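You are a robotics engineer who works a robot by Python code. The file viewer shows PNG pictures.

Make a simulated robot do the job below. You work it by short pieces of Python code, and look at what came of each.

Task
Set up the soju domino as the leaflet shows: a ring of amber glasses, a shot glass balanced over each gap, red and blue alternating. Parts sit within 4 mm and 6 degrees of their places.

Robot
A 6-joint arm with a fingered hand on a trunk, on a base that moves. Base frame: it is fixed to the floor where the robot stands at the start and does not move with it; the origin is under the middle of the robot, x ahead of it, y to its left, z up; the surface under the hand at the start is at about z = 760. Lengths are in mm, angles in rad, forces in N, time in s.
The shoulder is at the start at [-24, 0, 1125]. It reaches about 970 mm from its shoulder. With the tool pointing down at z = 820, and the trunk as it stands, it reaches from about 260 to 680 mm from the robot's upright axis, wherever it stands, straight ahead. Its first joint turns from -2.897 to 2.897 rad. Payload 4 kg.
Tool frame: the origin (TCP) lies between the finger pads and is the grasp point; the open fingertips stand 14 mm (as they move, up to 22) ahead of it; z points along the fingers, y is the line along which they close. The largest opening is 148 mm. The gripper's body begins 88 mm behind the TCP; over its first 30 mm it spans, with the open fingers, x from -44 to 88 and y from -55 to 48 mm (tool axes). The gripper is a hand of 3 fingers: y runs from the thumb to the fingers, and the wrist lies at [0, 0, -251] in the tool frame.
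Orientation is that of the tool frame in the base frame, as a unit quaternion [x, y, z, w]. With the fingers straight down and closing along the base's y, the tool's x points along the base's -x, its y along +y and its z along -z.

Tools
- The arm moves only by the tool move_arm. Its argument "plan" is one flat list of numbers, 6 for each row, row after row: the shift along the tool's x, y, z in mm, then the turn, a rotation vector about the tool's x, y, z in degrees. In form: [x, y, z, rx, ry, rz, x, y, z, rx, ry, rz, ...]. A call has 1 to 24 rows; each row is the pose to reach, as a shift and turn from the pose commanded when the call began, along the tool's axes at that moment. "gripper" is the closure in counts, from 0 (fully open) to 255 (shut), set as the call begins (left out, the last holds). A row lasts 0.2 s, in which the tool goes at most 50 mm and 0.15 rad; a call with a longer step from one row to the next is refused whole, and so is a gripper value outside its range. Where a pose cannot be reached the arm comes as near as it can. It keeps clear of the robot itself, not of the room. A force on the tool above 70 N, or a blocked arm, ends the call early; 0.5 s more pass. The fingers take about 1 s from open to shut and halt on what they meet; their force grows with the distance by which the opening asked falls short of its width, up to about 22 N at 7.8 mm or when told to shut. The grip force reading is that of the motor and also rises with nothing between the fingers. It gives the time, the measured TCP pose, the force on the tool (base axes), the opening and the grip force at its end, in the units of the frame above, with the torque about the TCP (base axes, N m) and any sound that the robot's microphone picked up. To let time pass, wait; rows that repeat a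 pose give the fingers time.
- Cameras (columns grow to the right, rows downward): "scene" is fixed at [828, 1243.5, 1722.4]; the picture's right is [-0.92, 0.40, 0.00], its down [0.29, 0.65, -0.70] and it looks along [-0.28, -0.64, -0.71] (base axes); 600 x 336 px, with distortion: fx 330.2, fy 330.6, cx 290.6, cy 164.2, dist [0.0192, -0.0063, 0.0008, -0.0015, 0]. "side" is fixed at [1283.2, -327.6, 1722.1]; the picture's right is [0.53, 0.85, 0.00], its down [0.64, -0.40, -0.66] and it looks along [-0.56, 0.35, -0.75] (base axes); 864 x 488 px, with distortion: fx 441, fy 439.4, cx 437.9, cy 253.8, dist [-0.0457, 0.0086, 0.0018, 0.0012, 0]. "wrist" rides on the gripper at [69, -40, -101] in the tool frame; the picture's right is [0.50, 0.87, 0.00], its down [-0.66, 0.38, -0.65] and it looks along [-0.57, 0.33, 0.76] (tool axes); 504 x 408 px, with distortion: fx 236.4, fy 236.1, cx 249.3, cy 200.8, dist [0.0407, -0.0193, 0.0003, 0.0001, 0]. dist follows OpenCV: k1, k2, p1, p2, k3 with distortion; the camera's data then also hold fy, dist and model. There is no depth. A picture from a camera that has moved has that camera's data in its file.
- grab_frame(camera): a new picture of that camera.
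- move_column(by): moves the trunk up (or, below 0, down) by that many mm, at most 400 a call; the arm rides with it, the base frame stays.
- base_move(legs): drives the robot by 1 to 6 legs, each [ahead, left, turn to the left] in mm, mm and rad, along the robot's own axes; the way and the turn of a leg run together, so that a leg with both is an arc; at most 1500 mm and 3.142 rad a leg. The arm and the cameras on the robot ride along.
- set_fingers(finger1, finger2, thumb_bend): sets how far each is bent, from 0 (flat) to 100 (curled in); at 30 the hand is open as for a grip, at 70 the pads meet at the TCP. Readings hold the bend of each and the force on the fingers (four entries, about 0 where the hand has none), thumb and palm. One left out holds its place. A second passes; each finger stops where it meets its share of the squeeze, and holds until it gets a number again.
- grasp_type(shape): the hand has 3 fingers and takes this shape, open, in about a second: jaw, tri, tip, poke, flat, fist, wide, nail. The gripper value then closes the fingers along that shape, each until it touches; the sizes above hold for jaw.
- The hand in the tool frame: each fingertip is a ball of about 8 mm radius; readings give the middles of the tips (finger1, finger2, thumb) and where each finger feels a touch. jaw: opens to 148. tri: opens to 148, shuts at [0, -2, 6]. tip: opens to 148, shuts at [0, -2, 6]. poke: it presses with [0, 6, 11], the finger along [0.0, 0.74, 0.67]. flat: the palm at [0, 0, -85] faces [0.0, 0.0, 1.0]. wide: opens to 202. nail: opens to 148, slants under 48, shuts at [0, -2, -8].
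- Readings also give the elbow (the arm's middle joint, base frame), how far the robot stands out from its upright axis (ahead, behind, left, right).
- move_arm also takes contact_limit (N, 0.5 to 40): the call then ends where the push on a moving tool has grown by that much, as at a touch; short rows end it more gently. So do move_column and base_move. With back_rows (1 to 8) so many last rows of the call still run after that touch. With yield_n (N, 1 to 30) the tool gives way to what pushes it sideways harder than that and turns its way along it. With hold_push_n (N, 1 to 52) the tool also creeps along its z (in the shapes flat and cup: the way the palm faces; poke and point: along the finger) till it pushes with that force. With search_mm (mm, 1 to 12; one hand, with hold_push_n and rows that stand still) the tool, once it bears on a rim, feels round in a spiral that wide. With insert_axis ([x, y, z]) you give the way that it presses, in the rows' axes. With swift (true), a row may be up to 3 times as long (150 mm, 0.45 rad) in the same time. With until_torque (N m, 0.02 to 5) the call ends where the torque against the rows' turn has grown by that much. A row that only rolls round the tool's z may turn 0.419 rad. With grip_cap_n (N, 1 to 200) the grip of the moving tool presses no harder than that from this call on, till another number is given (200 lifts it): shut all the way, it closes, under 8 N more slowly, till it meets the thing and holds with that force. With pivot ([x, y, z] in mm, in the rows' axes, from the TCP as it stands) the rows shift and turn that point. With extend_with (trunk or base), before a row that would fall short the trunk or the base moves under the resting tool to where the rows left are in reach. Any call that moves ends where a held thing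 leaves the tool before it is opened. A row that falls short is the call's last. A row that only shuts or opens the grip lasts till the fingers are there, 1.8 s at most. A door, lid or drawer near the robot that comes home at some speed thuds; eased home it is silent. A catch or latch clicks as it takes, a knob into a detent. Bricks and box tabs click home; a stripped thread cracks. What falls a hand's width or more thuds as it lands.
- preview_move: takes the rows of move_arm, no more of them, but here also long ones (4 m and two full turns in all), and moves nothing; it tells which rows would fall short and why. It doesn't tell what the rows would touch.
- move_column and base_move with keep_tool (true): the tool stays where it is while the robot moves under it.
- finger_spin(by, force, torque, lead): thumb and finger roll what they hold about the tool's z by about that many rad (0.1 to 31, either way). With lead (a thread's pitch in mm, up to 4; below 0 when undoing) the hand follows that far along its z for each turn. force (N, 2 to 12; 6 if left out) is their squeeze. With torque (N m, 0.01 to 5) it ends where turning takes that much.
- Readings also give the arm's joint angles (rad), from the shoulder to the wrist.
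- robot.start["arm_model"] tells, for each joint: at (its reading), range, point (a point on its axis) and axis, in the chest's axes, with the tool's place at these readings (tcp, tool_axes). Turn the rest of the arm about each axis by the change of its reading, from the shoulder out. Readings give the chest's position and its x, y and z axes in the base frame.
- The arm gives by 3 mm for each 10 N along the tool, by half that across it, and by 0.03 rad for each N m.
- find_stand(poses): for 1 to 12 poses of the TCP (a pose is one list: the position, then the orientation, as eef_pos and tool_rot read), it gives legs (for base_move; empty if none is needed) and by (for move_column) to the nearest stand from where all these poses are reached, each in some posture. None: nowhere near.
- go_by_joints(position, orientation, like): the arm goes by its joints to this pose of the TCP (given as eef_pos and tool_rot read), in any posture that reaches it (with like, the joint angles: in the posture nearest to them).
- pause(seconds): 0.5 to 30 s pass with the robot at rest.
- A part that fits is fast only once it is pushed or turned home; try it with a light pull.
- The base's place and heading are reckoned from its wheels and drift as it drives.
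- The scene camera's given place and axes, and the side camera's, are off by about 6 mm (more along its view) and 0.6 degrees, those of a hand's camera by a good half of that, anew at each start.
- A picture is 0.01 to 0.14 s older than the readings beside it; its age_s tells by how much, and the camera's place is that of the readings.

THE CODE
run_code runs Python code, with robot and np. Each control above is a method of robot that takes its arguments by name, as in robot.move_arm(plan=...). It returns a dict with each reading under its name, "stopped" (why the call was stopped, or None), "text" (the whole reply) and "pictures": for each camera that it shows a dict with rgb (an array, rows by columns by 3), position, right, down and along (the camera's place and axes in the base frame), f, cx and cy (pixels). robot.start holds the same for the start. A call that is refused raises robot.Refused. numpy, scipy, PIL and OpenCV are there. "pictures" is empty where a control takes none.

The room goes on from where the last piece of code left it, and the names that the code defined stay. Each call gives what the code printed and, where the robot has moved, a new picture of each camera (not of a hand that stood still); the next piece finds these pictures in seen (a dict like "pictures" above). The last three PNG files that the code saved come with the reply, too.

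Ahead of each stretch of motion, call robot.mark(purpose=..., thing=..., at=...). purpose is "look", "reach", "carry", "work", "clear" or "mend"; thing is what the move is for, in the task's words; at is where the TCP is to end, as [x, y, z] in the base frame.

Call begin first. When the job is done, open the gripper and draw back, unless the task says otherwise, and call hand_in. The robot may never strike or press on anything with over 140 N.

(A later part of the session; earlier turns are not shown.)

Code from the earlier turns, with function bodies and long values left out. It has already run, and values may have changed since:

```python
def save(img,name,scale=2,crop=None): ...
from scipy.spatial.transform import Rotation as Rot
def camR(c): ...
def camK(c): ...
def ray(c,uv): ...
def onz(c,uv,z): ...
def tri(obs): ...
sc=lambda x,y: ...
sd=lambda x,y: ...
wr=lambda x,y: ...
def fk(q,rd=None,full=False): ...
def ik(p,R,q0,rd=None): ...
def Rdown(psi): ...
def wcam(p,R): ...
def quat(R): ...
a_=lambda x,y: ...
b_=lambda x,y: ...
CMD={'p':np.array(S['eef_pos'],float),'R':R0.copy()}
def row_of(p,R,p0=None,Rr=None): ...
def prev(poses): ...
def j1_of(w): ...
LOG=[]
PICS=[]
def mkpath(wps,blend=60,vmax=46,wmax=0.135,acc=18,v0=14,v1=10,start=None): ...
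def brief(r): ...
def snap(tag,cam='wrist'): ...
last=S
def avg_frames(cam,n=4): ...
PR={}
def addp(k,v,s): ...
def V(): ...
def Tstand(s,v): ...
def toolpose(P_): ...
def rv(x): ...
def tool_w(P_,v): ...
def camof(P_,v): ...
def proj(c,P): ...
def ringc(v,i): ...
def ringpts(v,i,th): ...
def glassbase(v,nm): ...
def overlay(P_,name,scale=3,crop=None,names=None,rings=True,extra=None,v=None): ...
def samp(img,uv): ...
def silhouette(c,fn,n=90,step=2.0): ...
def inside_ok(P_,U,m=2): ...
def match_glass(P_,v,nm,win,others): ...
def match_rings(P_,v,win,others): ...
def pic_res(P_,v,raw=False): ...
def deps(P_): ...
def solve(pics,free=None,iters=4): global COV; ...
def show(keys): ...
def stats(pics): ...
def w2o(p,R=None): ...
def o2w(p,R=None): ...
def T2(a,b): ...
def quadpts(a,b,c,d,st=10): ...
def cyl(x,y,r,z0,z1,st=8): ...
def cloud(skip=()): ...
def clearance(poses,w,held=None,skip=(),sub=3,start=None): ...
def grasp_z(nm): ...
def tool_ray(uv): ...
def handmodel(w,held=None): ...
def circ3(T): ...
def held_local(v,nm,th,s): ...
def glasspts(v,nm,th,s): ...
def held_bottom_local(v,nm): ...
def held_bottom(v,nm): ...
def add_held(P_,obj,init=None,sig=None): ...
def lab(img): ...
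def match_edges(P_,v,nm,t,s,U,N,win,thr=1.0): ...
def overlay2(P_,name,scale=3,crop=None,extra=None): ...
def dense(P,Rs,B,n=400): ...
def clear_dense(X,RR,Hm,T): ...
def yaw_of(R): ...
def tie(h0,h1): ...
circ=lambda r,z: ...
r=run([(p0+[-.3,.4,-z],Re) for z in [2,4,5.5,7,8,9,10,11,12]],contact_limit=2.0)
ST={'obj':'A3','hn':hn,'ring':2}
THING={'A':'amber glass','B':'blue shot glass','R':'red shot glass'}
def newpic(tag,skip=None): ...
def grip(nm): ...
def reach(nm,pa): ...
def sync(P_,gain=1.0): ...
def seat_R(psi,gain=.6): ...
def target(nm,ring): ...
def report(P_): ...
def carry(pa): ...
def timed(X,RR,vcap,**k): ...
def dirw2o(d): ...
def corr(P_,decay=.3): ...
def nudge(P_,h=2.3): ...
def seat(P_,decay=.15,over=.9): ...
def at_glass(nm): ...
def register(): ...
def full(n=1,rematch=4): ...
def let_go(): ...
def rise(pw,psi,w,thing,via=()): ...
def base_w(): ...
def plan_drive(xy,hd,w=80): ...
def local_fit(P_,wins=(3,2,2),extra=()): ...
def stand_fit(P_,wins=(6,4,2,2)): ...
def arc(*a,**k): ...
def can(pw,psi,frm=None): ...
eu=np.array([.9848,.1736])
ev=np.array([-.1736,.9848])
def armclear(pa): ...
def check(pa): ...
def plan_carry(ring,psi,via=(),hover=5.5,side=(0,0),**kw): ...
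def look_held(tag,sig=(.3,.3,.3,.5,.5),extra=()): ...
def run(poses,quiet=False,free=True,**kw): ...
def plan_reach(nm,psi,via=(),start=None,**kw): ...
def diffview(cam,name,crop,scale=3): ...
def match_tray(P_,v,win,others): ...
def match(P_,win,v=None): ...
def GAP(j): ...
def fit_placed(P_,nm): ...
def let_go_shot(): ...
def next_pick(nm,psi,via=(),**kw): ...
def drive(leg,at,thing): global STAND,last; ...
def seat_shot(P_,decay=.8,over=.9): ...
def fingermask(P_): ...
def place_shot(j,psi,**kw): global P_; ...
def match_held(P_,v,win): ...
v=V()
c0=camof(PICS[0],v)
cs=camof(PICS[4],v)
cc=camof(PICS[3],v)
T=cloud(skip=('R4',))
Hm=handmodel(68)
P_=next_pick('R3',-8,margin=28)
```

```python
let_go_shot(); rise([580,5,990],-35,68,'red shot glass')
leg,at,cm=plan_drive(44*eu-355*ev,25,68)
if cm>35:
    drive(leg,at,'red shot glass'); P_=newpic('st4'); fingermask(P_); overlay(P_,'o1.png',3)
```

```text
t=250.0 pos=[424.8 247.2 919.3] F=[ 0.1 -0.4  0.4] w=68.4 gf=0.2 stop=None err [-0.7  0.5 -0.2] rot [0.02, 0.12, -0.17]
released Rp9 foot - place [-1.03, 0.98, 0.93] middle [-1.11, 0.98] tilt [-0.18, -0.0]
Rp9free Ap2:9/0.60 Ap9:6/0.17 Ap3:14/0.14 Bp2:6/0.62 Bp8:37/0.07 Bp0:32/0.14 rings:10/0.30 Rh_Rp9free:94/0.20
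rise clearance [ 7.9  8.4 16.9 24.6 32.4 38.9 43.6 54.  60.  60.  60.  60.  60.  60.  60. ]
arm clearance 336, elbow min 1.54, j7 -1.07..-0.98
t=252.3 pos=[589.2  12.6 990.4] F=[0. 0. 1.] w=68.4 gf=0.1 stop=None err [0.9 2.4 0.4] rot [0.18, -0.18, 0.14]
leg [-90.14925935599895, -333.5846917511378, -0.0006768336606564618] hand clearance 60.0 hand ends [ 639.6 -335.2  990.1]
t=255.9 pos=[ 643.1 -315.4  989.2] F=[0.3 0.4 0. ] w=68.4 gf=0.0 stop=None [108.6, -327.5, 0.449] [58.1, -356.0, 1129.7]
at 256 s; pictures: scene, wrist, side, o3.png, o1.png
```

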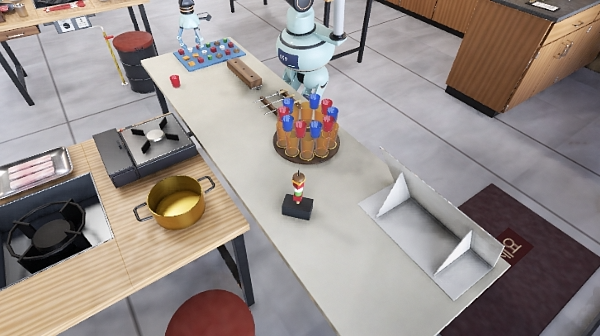

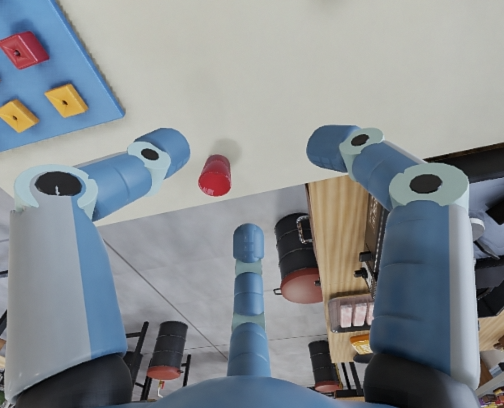

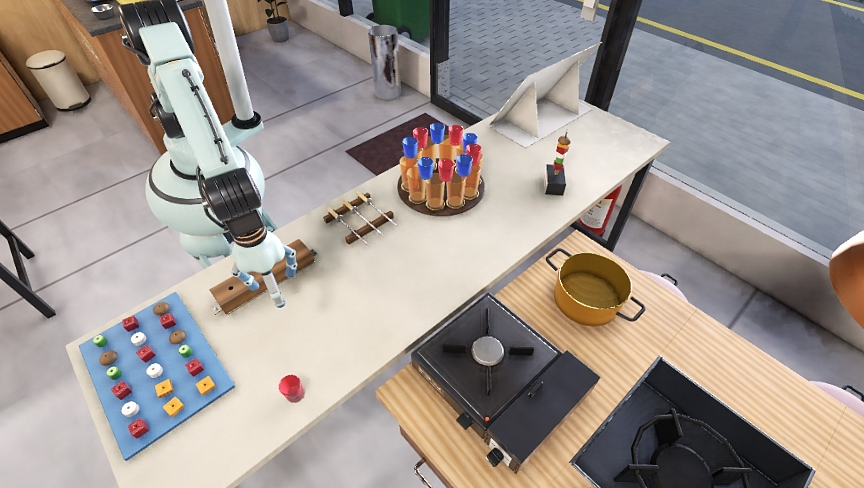

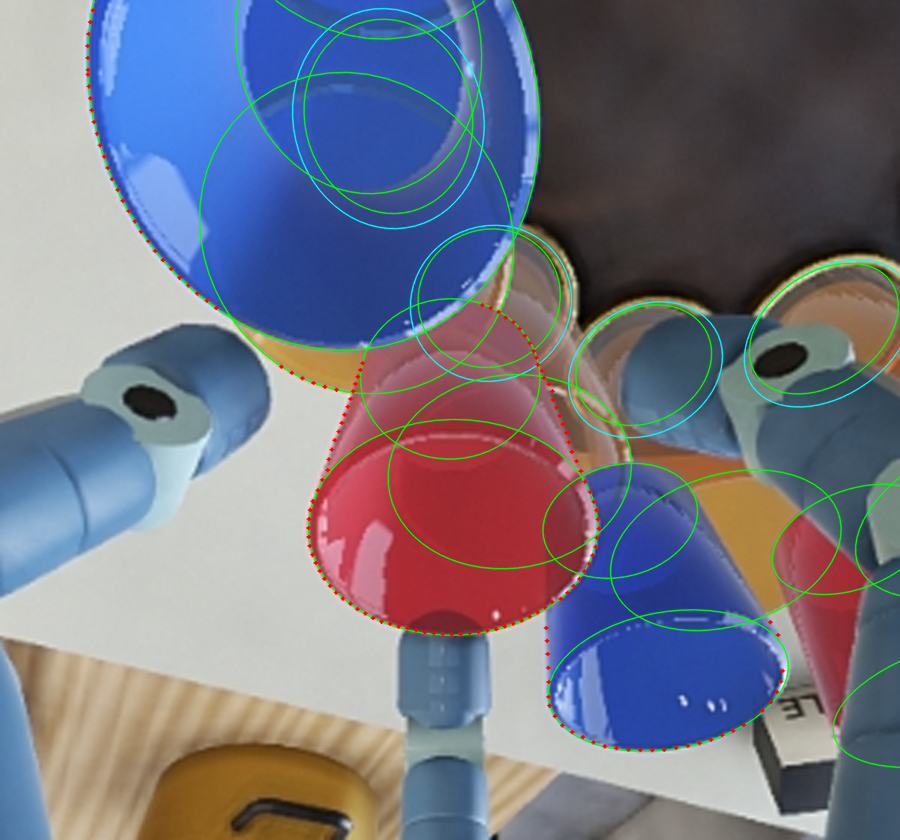

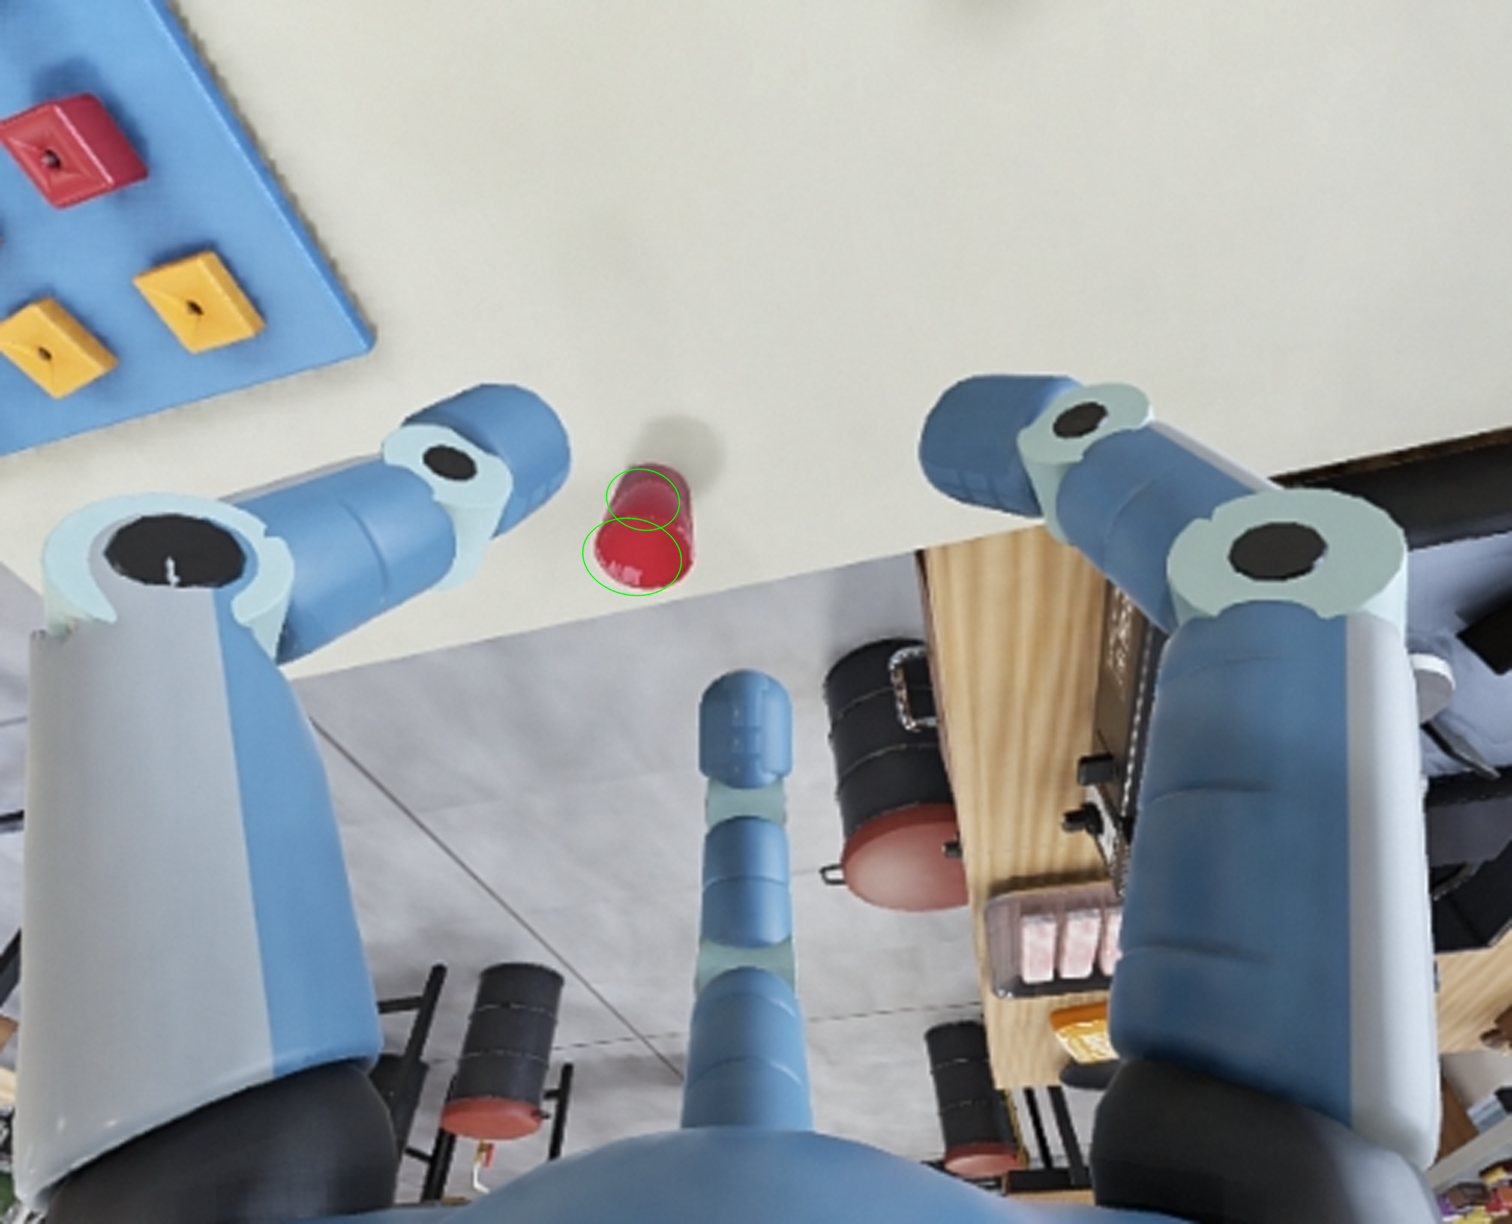

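```python
import inspect
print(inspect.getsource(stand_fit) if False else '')
print(PR['st4'])
PR['st4'][2][2]=.12
stand_fit(P_,(6,4,2,2))
print(V()['R5'], GAP(7))
print(can(np.r_[V()['R5'],801],-45), can(np.r_[GAP(7)[:2],916],-66.7))
```

```text
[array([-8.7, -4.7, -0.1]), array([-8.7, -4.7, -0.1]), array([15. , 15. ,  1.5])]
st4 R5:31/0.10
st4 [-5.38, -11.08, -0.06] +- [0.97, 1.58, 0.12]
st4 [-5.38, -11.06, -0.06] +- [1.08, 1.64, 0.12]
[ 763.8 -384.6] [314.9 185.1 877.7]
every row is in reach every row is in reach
at 256 s; pictures: scene, wrist, side
```

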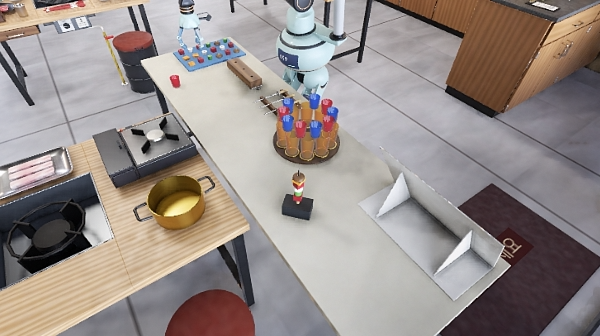

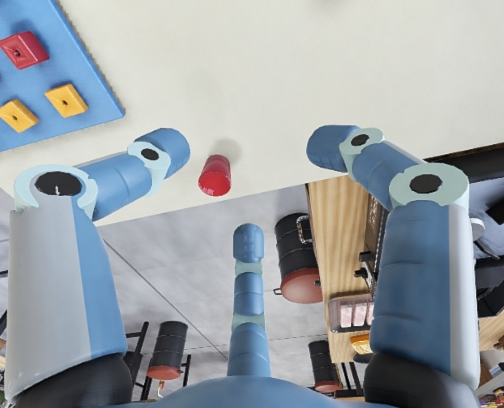

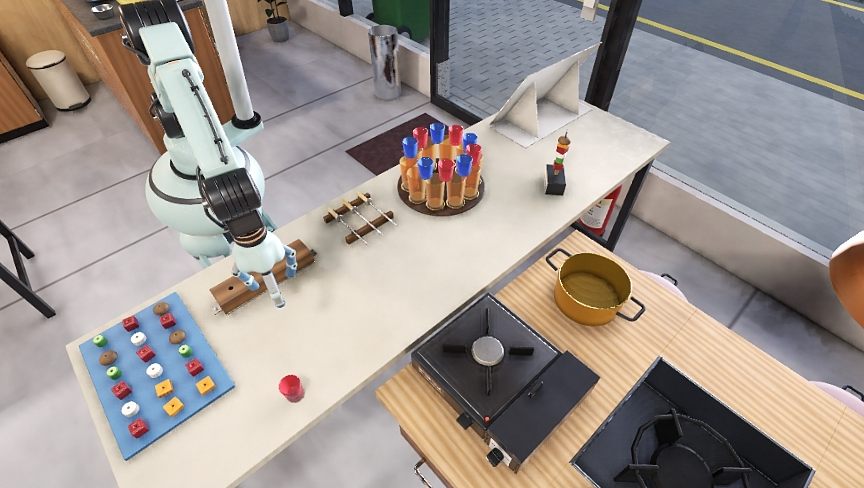

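```python
pa=plan_reach('R5',-45)
print(len(pa))
reach('R5',pa)
P_=at_glass('R5'); full(1)
```

```text
arc top 989 blend 130 rows 10; end clearances 60.0 9.3
arm clearance 288, elbow min 0.84, j7 -0.96..-0.86
10
t=258.4 pos=[ 768.9 -371.8  800.2] F=[0.7 0.9 0.2] w=68.4 gf=0.0 stop=None err [-0.3  1.  -0.3] rot [-0.04, -0.11, 0.02]
glass - tool [ 1.  -1.3] z off -0.7
t=260.2 pos=[ 768.9 -372.   800.3] F=[ 0.3 -0.2 -0.6] w=41.4 gf=10.1 stop=None err [-0.2  0.6 -0.1] rot [-0.04, -0.09, 0.01]
fingers [8.5, 9.1, 0.1, 0.0, 8.4, 0.0] [[18.8, 10.1, 5.3], [-20.0, 11.0, 4.8], [0.5, -22.4, 4.8]]
R5grip Rh_R5grip:69/0.12
Rh_R5grip [-0.79, -0.71, -12.68, -0.9, -0.45] +- [0.4, 0.26, 0.33, 0.59, 0.76]
pic_R5grip [0.0, 0.0, -0.26, 0.0, 0.0, -0.0] +- [0.6, 0.6, 0.4, 0.07, 0.07, 0.07]
foot in tool [-1.  -0.2 38.4] moved [-0.3  0.2]
at 260 s; pictures: scene, wrist, side
```

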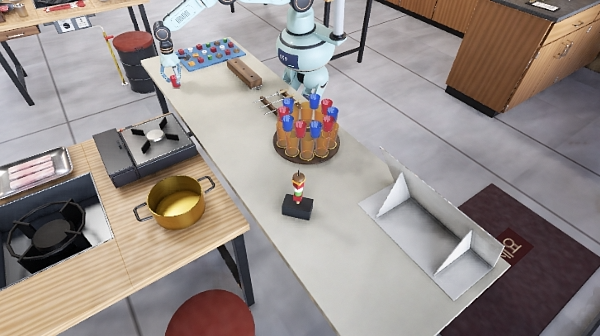

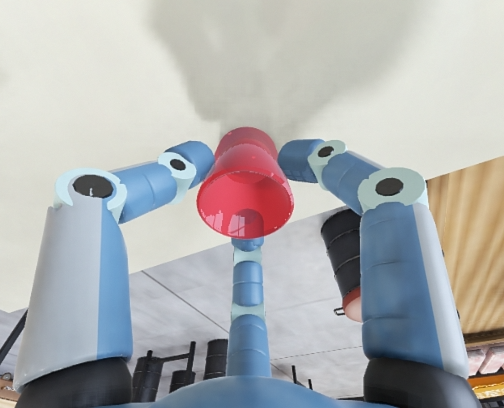

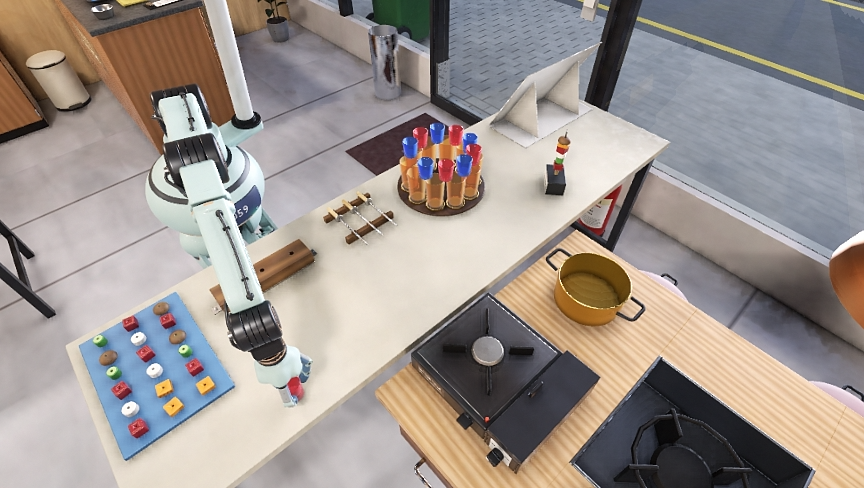

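```python
pa=plan_carry(7,-66.7,hover=8,margin=28,zmin=962)
for p in pa:
    try: print(np.round(p[0],1))
    except Exception as e: print(p)
```

```text
arc top 1022 blend 130 rows 25; end clearances 60.0 7.3
arm clearance 301, elbow min 0.85, j7 -0.86..0.82
[ 769.1 -372.6  819.5]
[ 769.1 -372.6  853.5]
[ 769.1 -372.5  897.7]
[ 765.4 -367.9  941.7]
[ 753.5 -352.7  981.4]
[ 732.1 -325.5 1008.6]
[ 705.7 -291.9 1020.4]
[ 678.2 -257.1 1022. ]
[ 650.7 -222.1 1022. ]
[ 623.2 -187.2 1022. ]
[ 595.7 -152.2 1022. ]
[ 568.2 -117.3 1022. ]
[ 540.7  -82.3 1022. ]
[ 513.2  -47.4 1022. ]
[ 485.7  -12.4 1022. ]
[ 458.2   22.5 1022. ]
[ 430.7   57.5 1022. ]
[ 403.3   92.4 1022. ]
[ 375.8  127.3 1019.8]
[ 349.8  160.4 1010.4]
[330.7 184.6 991.3]
[322.  195.7 966.3]
[320.6 197.4 944.9]
[320.6 197.4 930.8]
[320.6 197.4 924.1]
at 260 s; pictures: scene, wrist, side
```

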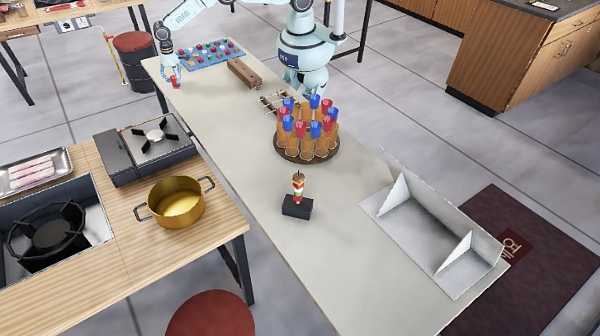

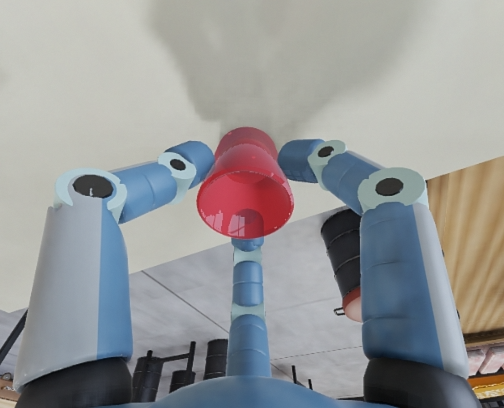

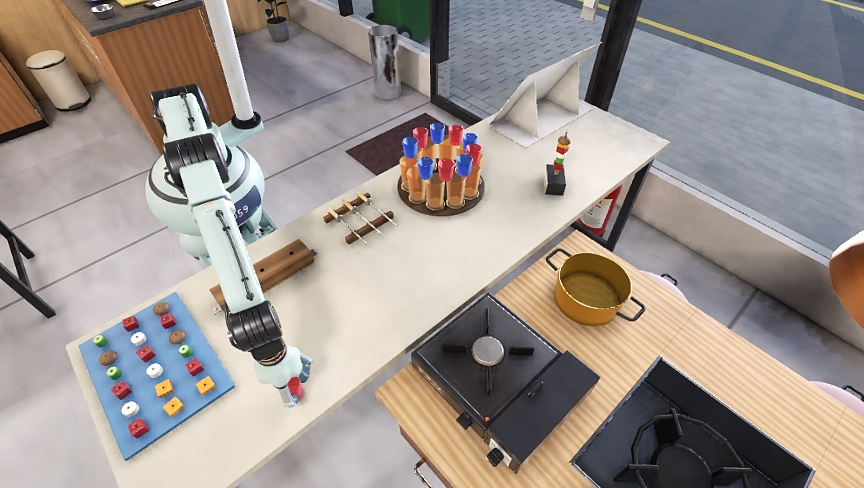

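```python
import dis
def brief(f):
    out=[];line=[]
    for i in dis.get_instructions(f):
        if i.starts_line and line: out.append(' '.join(line)); line=[]
        if i.opname in('RESUME','PUSH_NULL','PRECALL','CACHE','POP_TOP','COPY_FREE_VARS','MAKE_CELL'): continue
        s=i.argrepr.replace('NULL + ','').replace(' + NULL','').replace('NULL|self + ','')
        if i.opname.startswith('STORE'): s='->'+(s or '[]')
        elif i.opname.startswith('CALL'): s='call%s'%i.arg
        elif not s: s=i.opname.lower()
        line.append(s[:40])
    out.append(' '.join(line)); print('\n'.join(out)); print()
brief(carry); brief(plan_carry); brief(seat_shot); brief(local_fit)
```

```text
robot mark|self 'carry' THING ST 'obj' binary_subscr 0 binary_subscr binary_subscr pa -1 binary_subscr 0 binary_subscr build_list (0, 0, 9) list_extend - tolist|self call0 ('purpose', 'thing', 'at') call3 run pa call1 ->r print 'fingers' r 'finger forces' binary_subscr call2
look_held ST 'obj' binary_subscr 'hover' + call1 return_value

V call0 ->v ST 'obj' binary_subscr ->nm seat_R psi call1 ->Re target nm, ring call2 side 0 binary_subscr side 1 binary_subscr hover build_list + Re held_bottom_local v ST 'hn' binary_subscr call2 @ - ->pe
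w2o pe, Re call2 unpack_sequence ->pe, Re arc pe, Re nm 0 binary_subscr 'A' bool(==) to L1 55 to L2 44 GL nm binary_subscr build_tuple 'via' via get_iter q swap build_list swap get_iter to L4 ->q w2o np r_ q 0 build_tuple binary_subscr call1 list_append to L3 end_for swap ->q build_map kw dict_merge call1 ->pa check pa call1 ring ST 'ring' ->[] pa return_value
swap
swap ->q reraise

corr P_, decay call2 ->d CMD 'p' binary_subscr copy|self call0 ->p0 CMD 'R' binary_subscr ->R w2o tool_w P_ V call0 call2 0 binary_subscr call1 CMD 'p' binary_subscr - ->e, d 2 binary_subscr unary_negative 0.8 - over + ->tot build_list ->zs 0 ->z
z, tot 0.3 - bool(<) to L5
tot, z - ->left min tot, z left 6 bool(>) to L2 2.8 to L4 left 3.2 bool(>) to L3 1.8 to L4 1.0 + call2 ->z, zs append|self z call1
z, tot 0.3 - bool(<) to L5 to L1
tot, zs -1 ->[]
run zs get_iter z swap build_list swap get_iter to L7 ->z, p0 d 0 binary_subscr d 1 binary_subscr z unary_negative build_list + R build_tuple list_append to L6 end_for swap ->z 2.0 False ('contact_limit', 'free') call3 ->r ST get|self 'n' 0 call2 1 + ST 'n' ->[]
look_held ST 'obj' binary_subscr 'down%d' ST 'n' binary_subscr % + (0.4, 0.4, 0.8, 1, 1) ('sig',) call2 return_value
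swap
swap ->z reraise

'pic_' P_ 'tag' binary_subscr + P_ get|self 'held' call1 build_set extra set_update ->fr
wins get_iter to L2 ->win match P_, win call2 solve P_ build_list fr 2 ('free', 'iters') call3 to L1 end_for None
at 260 s; pictures: none, as the robot has not moved
```

```python
robot.mark(purpose='carry',thing=THING[ST['obj'][0]],at=(pa[-1][0]-[0,0,8]).tolist())
r=run(pa[:22]); print('fingers',r['finger forces'])
P_=look_held('R5high')
local_fit(P_,(6,4,3,2,2),extra=['st4']); show(['st4']); report(P_); overlay2(P_,'o1.png',2)
```

```text
Traceback (most recent call last):
  File "code71", line 2, in <module>
    r=run(pa[:22]); print('fingers',r['finger forces'])
  File "code42", line 4, in run
    r=_run(poses,quiet=quiet,free=False,**kw)
  File "code24", line 14, in run
    if not quiet: print(brief(r)[:110],'err',err,'rot',np.round(np.degrees(Rot.from_matrix(Rot.from_quat(r['tool_rot']).as_matrix()@CMD['R'].T).as_rotvec()),2).tolist())
                        ~~~~~^^^
  File "code70", line 3, in brief
    for i in dis.get_instructions(f):
             ~~~~~~~~~~~~~~~~~~~~^^^
TypeError: don't know how to disassemble dict objects
at 265 s; pictures: scene, wrist, side
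```

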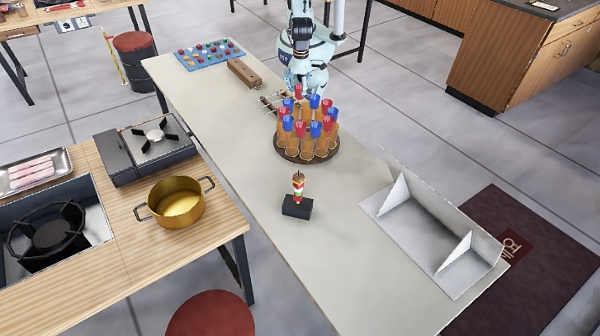

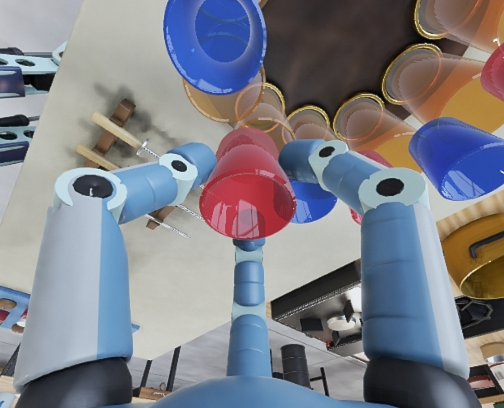

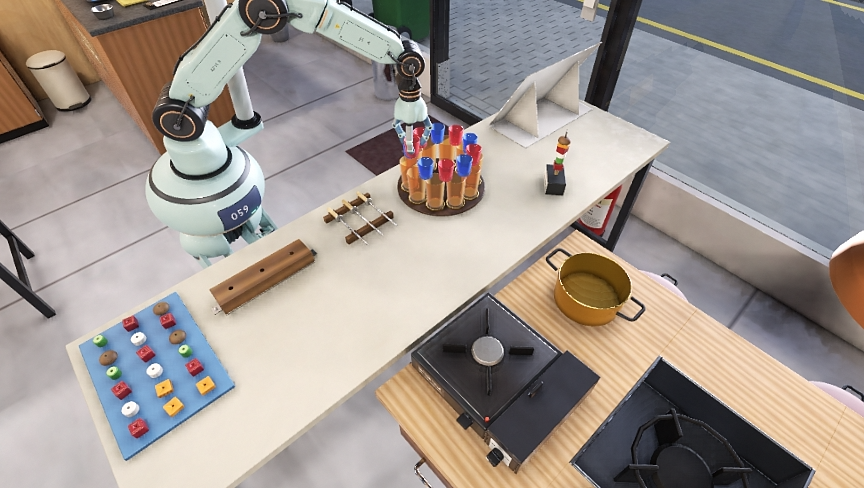

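```python
def brief(r):
    return 't=%.1f pos=%s F=%s w=%.1f gf=%.1f stop=%s'%(r['t'],np.array(r['eef_pos']),np.array(r['force']),r['gripper_width'],r['grasp_force'],r['stopped'])
print(brief(last), last['finger forces'])
CMD['p']=CMD['p']+.25*np.clip(np.array(last['eef_pos'])-CMD['p'],-2.5,2.5)
e=Rot.from_matrix(Rot.from_quat(last['tool_rot']).as_matrix()@CMD['R'].T).as_rotvec(); CMD['R']=Rot.from_rotvec(.15*e).as_matrix()@CMD['R']
P_=look_held('R5high',extra=['st4'])
local_fit(P_,(8,6,4,3,2,2),extra=['st4']); show(['st4']); report(P_); overlay2(P_,'o1.png',3)
```

```text
t=265.1 pos=[322.4 194.7 966.3] F=[ 0.1 -0.6 -1.1] w=41.8 gf=9.7 stop=None [7.9, 8.7, 0.1, 0.1, 7.6, 0.1]
R5high Ap1:7/0.08 Ap7:18/0.23 Bp8:8/0.24 Bp0:18/0.19 Bp6:20/0.32 rings:10/0.21 Rh_R5high:73/0.17
Rh_R5high [-0.57, -0.04, -13.01, -0.69, -0.56] +- [0.19, 0.16, 0.19, 0.36, 0.38]
pic_R5high [0.0, -0.01, -0.85, -0.06, 0.0, -0.05] +- [0.6, 0.6, 0.24, 0.06, 0.07, 0.06]
foot - place [3.57, -0.43, 49.97] tilt [-0.47, 0.31] tool-cmd [ 0.4 -0.5 -0.5]
st4 [-6.33, -8.75, -0.21] +- [1.06, 0.72, 0.09]
R5high Ap1:7/0.09 Ap7:18/0.23 Bp8:7/0.19 Bp0:18/0.19 Bp6:20/0.31 rings:9/0.21 Rh_R5high:72/0.16
Rh_R5high [-0.57, -0.04, -13.01, -0.68, -0.56] +- [0.19, 0.16, 0.19, 0.36, 0.38]
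pic_R5high [0.0, -0.01, -0.84, -0.06, 0.0, -0.05] +- [0.6, 0.6, 0.24, 0.06, 0.07, 0.06]
foot - place [3.58, -0.43, 49.98] tilt [-0.47, 0.31] tool-cmd [ 0.4 -0.5 -0.5]
at 265 s; pictures: o1.png
```

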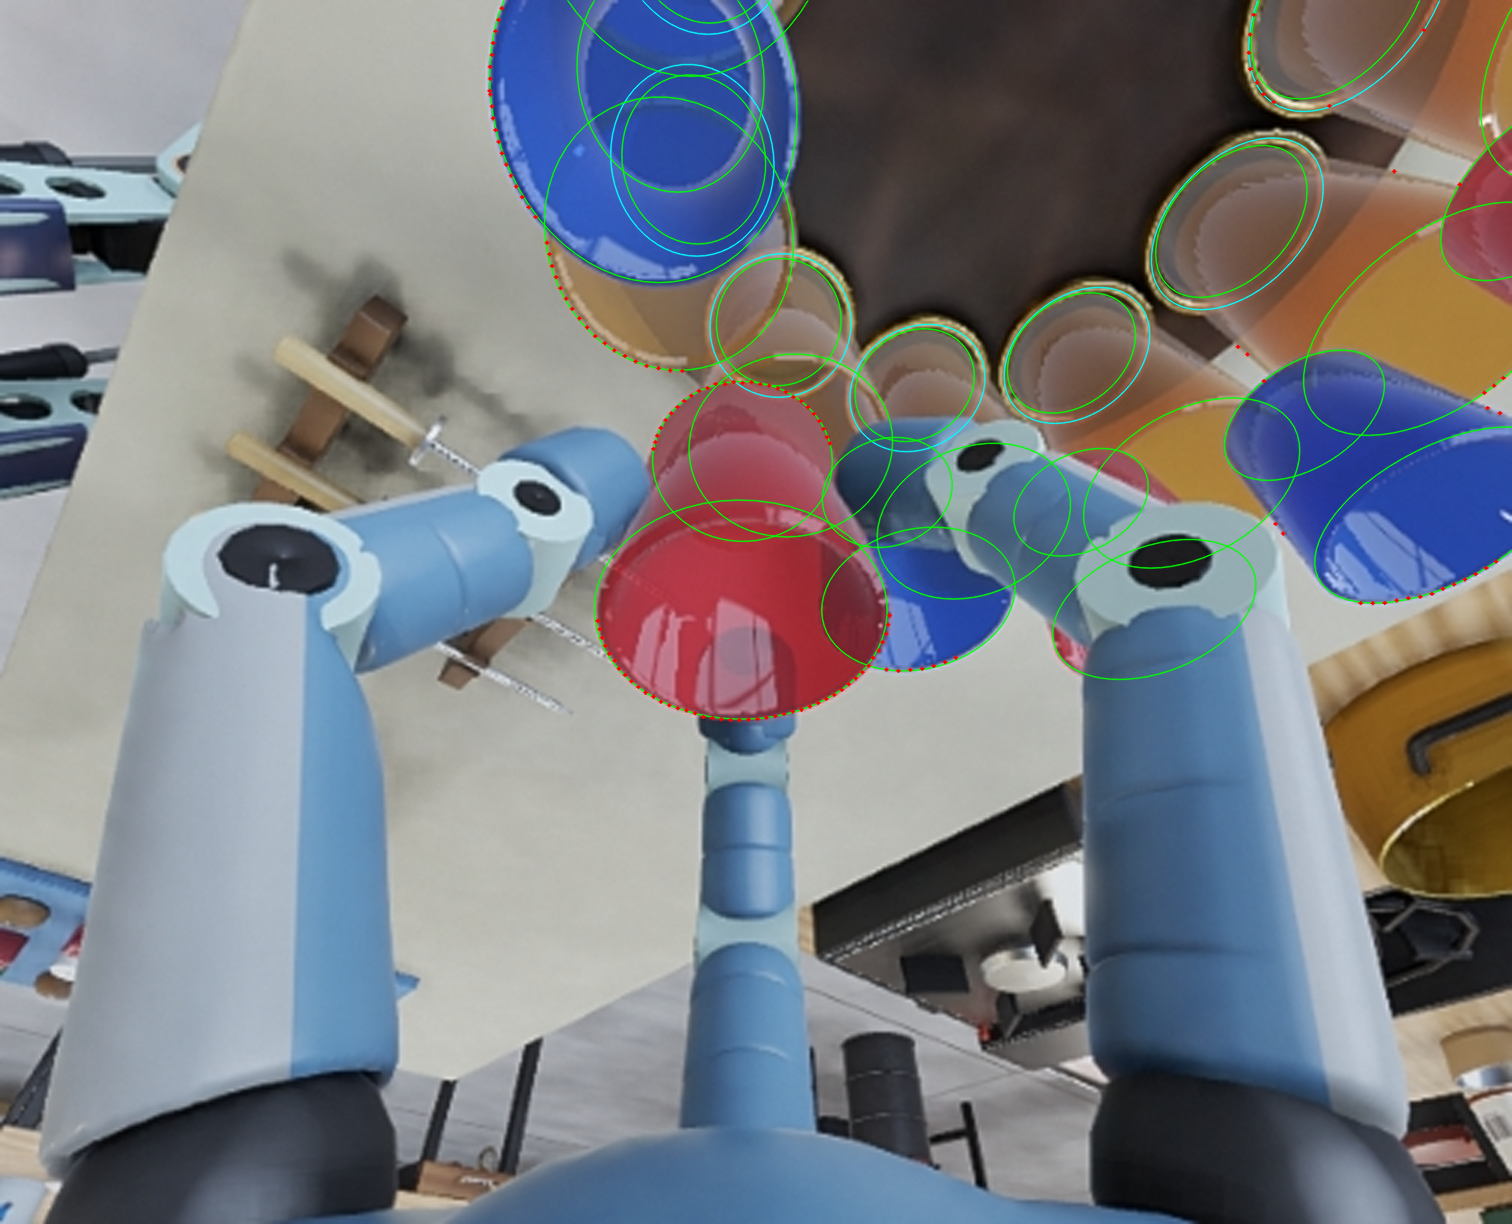

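```python
d=corr(P_,.5); p0=CMD['p'].copy(); R=CMD['R']; print(d)
tot=-d[2]-7
rows=[(p0+[d[0]*a,d[1]*a,-tot*b],R) for a,b in ((.7,.2),(1,.52),(1,.83),(1,1))]
robot.mark(purpose='carry',thing=THING['R'],at=(p0+d).tolist())
r=run(rows); print('fingers',r['finger forces'])
P_=look_held('R5hover',extra=['st4']); full(1); report(P_); overlay2(P_,'o1.png',3)
```

```text
[ -3.4   0.1 -50.2]
t=266.3 pos=[319.2 195.2 924.4] F=[-0.1 -0.4 -0.7] w=42.0 gf=9.6 stop=None err [ 0.5 -0.4  1.4] rot [0.04, -0.06, 0.12]
fingers [8.3, 9.0, 0.1, 0.0, 7.5, 0.0]
R5hover Ap1:9/0.15 Ap0:7/0.56 Bp8:27/0.41 Bp0:9/0.12 Bp6:32/0.19 rings:10/0.30 Rh_R5hover:61/0.17
Rh_R5hover [-0.55, 0.02, -13.18, -0.37, -0.67] +- [0.19, 0.15, 0.19, 0.37, 0.38]
pic_R5hover [0.0, -0.01, -0.4, -0.06, -0.03, -0.07] +- [0.6, 0.6, 0.19, 0.05, 0.07, 0.06]
foot - place [-0.17, -0.52, 7.94] tilt [-0.17, 0.43] tool-cmd [ 0.2 -0.4  0.2]
R5hover Ap1:9/0.10 Ap0:7/0.44 Bp8:27/0.26 Bp0:9/0.06 Bp6:33/0.13 rings:10/0.21 Rh_R5hover:61/0.14
Rh_R5hover [-0.44, -0.01, -13.22, -0.25, -0.79] +- [0.29, 0.2, 0.34, 0.45, 0.54]
pic_R5hover [0.07, -0.08, -0.44, -0.02, 0.0, -0.0] +- [0.41, 0.38, 0.26, 0.06, 0.07, 0.06]
foot - place [0.17, -0.8, 7.98] tilt [-0.08, 0.54] tool-cmd [ 0.2 -0.5  0.1]
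at 266 s; pictures: scene, wrist, side, o1.png
```

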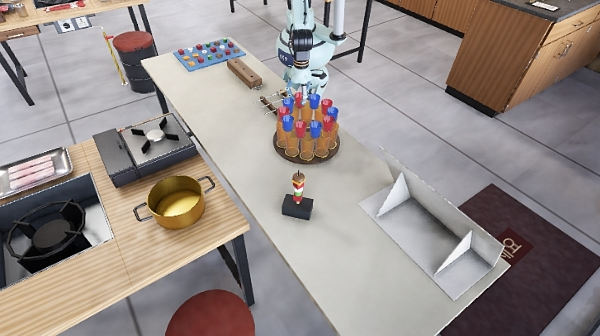

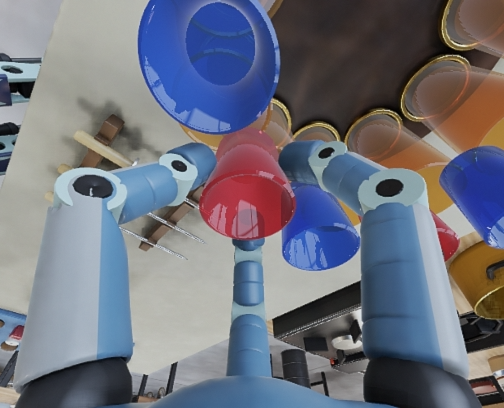

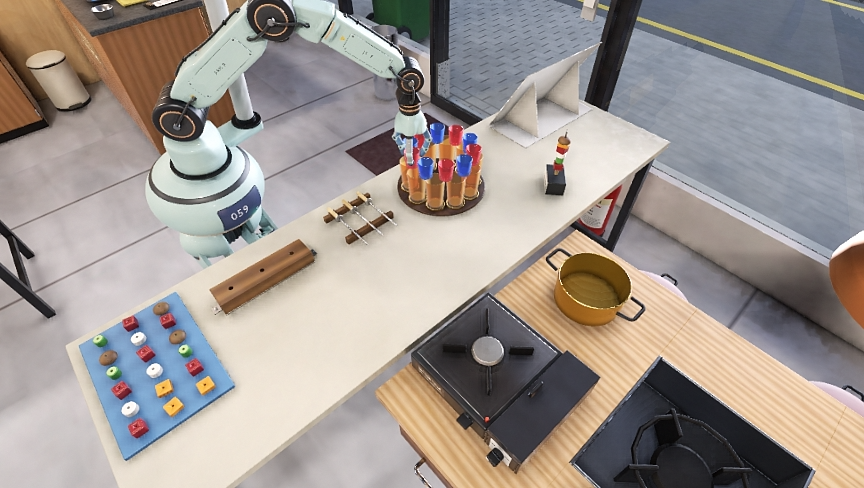

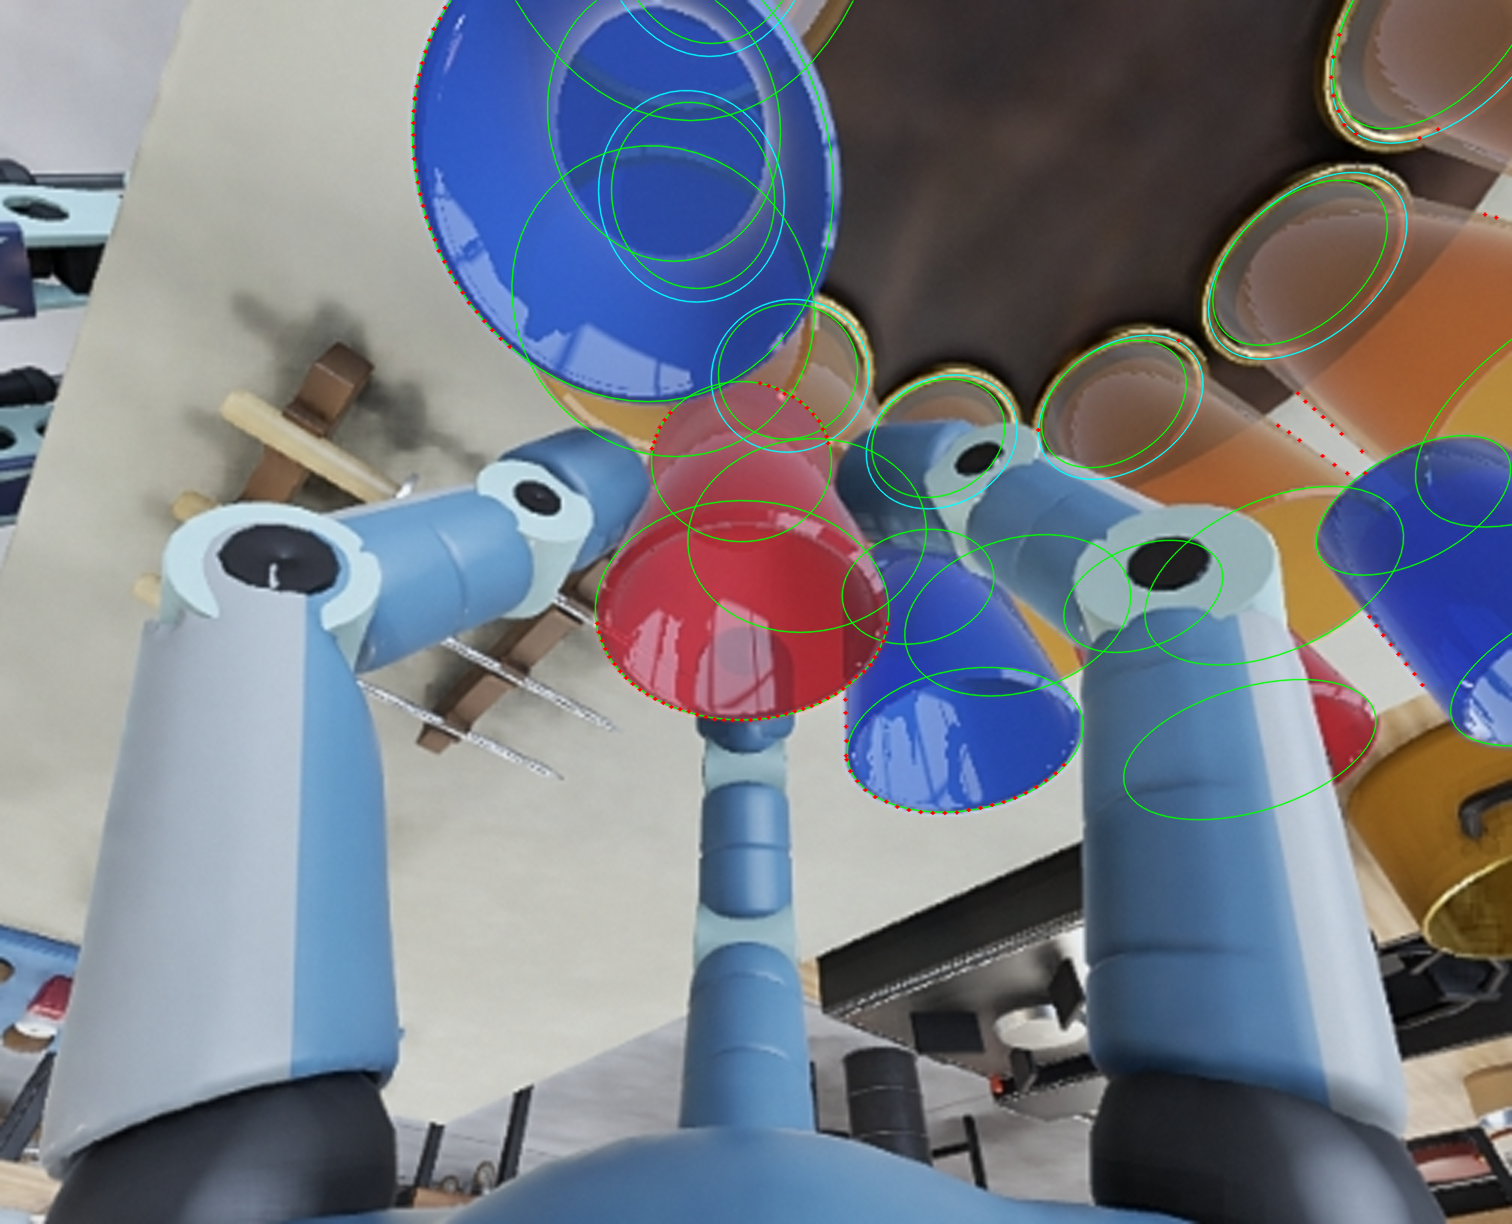

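```python
P_=seat_shot(P_,over=.8); overlay2(P_,'o1.png',2); print(last['stopped'],last['finger forces'])
```

```text
t=268.0 pos=[319.  194.4 916.3] F=[ 0.5 -0.8 -1. ] w=42.0 gf=10.0 stop=stopped in row 5: the force on the tool err [ 0.1 -1.5  0. ] rot [0.03, -0.05, 0.11]
R5down22 Ap1:11/0.12 Ap0:9/0.42 Bp8:27/0.27 Bp0:9/0.08 Bp6:36/0.10 rings:9/0.21 Rh_R5down22:56/0.10
Rh_R5down22 [-0.43, -0.03, -13.34, -0.1, -0.88] +- [0.25, 0.18, 0.25, 0.54, 0.54]
pic_R5down22 [0.22, 0.17, 1.09, 0.01, -0.02, 0.01] +- [0.09, 0.1, 0.17, 0.05, 0.06, 0.05]
foot - place [0.16, -0.9, 1.66] tilt [-0.01, 0.7] tool-cmd [ 0.3 -0.9  0.8]
stopped in row 5: the force on the tool changed by as much as was asked; the commanded pose now lies on the row's line, as far along as the tool got [8.2, 9.1, 0.0, 0.0, 7.4, 0.1]
at 268 s; pictures: scene, wrist, side, o1.png
```

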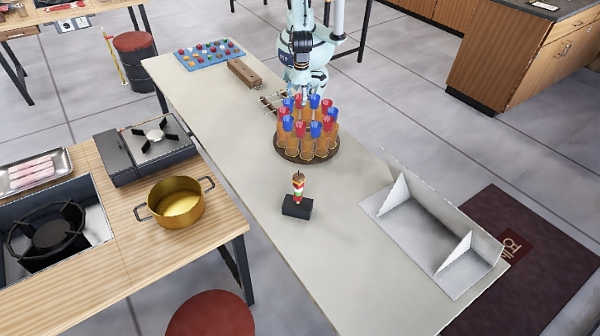

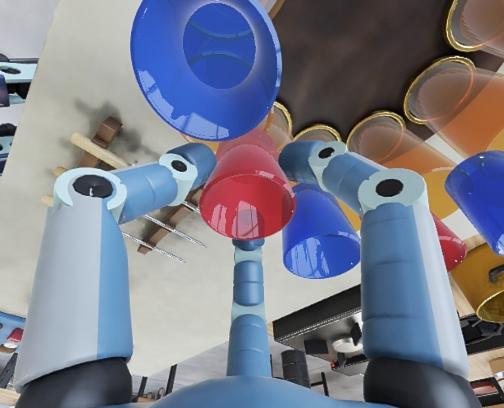

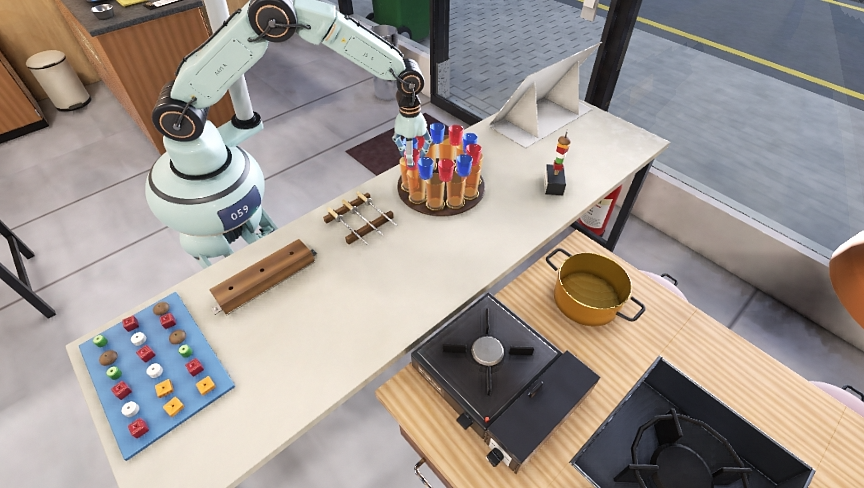

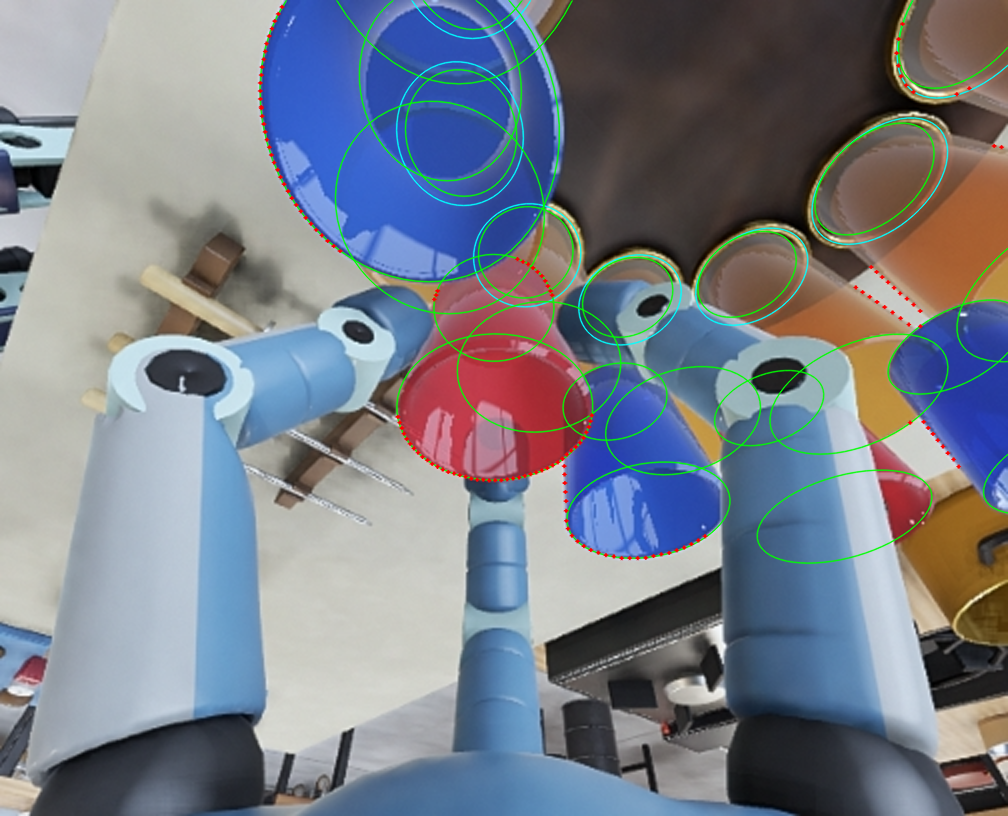

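```python
print(last['text'])
for i,l in enumerate(LOG):
    if l['t']>115 and 905<l['eef_pos'][2]<919:
        print(i,round(l['t'],1),l['eef_pos'],'cmd z %.1f'%l['cmd'][0][2],l['force'],l['gripper_width'],(l['stopped'] or '')[:20])
```

```text
t: 268.0
eef_pos: [319.0, 194.4, 916.3]
tool_rot: [0.548, 0.837, -0.002, -0.004]
force: [0.5, -0.8, -1.0]
wrist_torque: [-0.04, -0.04, -0.02]
gripper_width: 42.0
grasp_force: 10.0
shape: jaw
bend: [60.0, 59.0, 59.0]
finger forces: [8.2, 9.1, 0.0, 0.0, 7.4, 0.1]
fingertips: [[22.5, 13.8, 6.1], [-25.4, 14.1, 7.0], [-0.1, -26.6, 4.7]]
touch: [[18.1, 11.8, 5.3], [-19.8, 12.6, 5.5], [-0.2, -21.0, 4.5]]
joint angles: [-0.723, 0.709, 0.0, 1.445, -0.105, 0.894, 0.819]
elbow: [222.6, -78.7, 1355.6]
joints allow a turn about the tool's z of: [2.094, -3.84]
trunk travel left (down, up): [-275.0, 42.0]
robot x, y, heading: [108.6, -327.8, 0.449]
stands out: [481.0, 278.0, 481.0, 260.0]
chest position: [57.9, -356.7, 1129.3]
chest axes: [[0.8941, 0.428, -0.1322], [-0.4318, 0.902, 0.0], [0.1193, 0.0571, 0.9912]]
stopped in row 5: the force on the tool changed by as much as was asked; the commanded pose now lies on the row's line, as far along as the tool got
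62 148.9 [243.6, 323.8, 916.1] cmd z 914.9 [-0.9, -0.5, 0.3] 40.8 stopped in row 5: th
63 150.1 [243.6, 323.8, 915.9] cmd z 916.1 [-0.5, -0.2, -0.8] 68.2 
67 163.3 [345.7, 380.3, 916.5] cmd z 915.0 [-0.3, -0.5, 0.8] 40.8 stopped in row 5: th
68 164.4 [345.7, 380.3, 916.4] cmd z 916.5 [-0.4, 0.1, 0.5] 69.0 
73 180.1 [381.5, 202.3, 915.6] cmd z 914.5 [0.2, 0.1, 1.5] 40.1 stopped in row 5: th
74 181.2 [381.5, 202.4, 915.5] cmd z 915.6 [1.0, -0.5, 0.7] 68.0 
78 190.8 [430.9, 306.2, 917.8] cmd z 917.0 [0.1, -0.7, 1.0] 40.7 stopped in row 5: th
79 191.9 [431.0, 306.3, 917.6] cmd z 917.8 [0.2, 0.6, 1.0] 68.4 
83 201.3 [267.8, 214.5, 917.3] cmd z 916.7 [-0.5, 0.2, 0.3] 39.9 stopped in row 5: th
84 202.5 [267.8, 214.5, 917.1] cmd z 917.3 [0.7, 0.7, -0.6] 68.0 
88 212.4 [286.3, 372.4, 918.8] cmd z 917.9 [0.2, -0.3, 1.1] 38.9 stopped in row 5: th
89 213.6 [286.1, 372.5, 917.3] cmd z 918.8 [0.0, 0.1, 0.4] 67.3 
93 223.7 [401.2, 358.9, 916.0] cmd z 916.4 [-0.1, 0.1, 1.2] 38.8 stopped in row 5: th
94 224.9 [401.3, 359.0, 915.9] cmd z 916.0 [0.4, -0.1, -0.4] 67.3 
98 236.6 [238.1, 269.0, 917.8] cmd z 918.4 [0.0, -0.3, 0.3] 40.0 stopped in row 5: th
99 237.7 [238.0, 268.9, 917.7] cmd z 917.8 [-0.3, 0.9, 0.6] 68.5 
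110 268.0 [319.0, 194.4, 916.3] cmd z 915.5 [0.5, -0.8, -1.0] 42.0 stopped in row 5: th
at 268 s; pictures: none, as the robot has not moved
```

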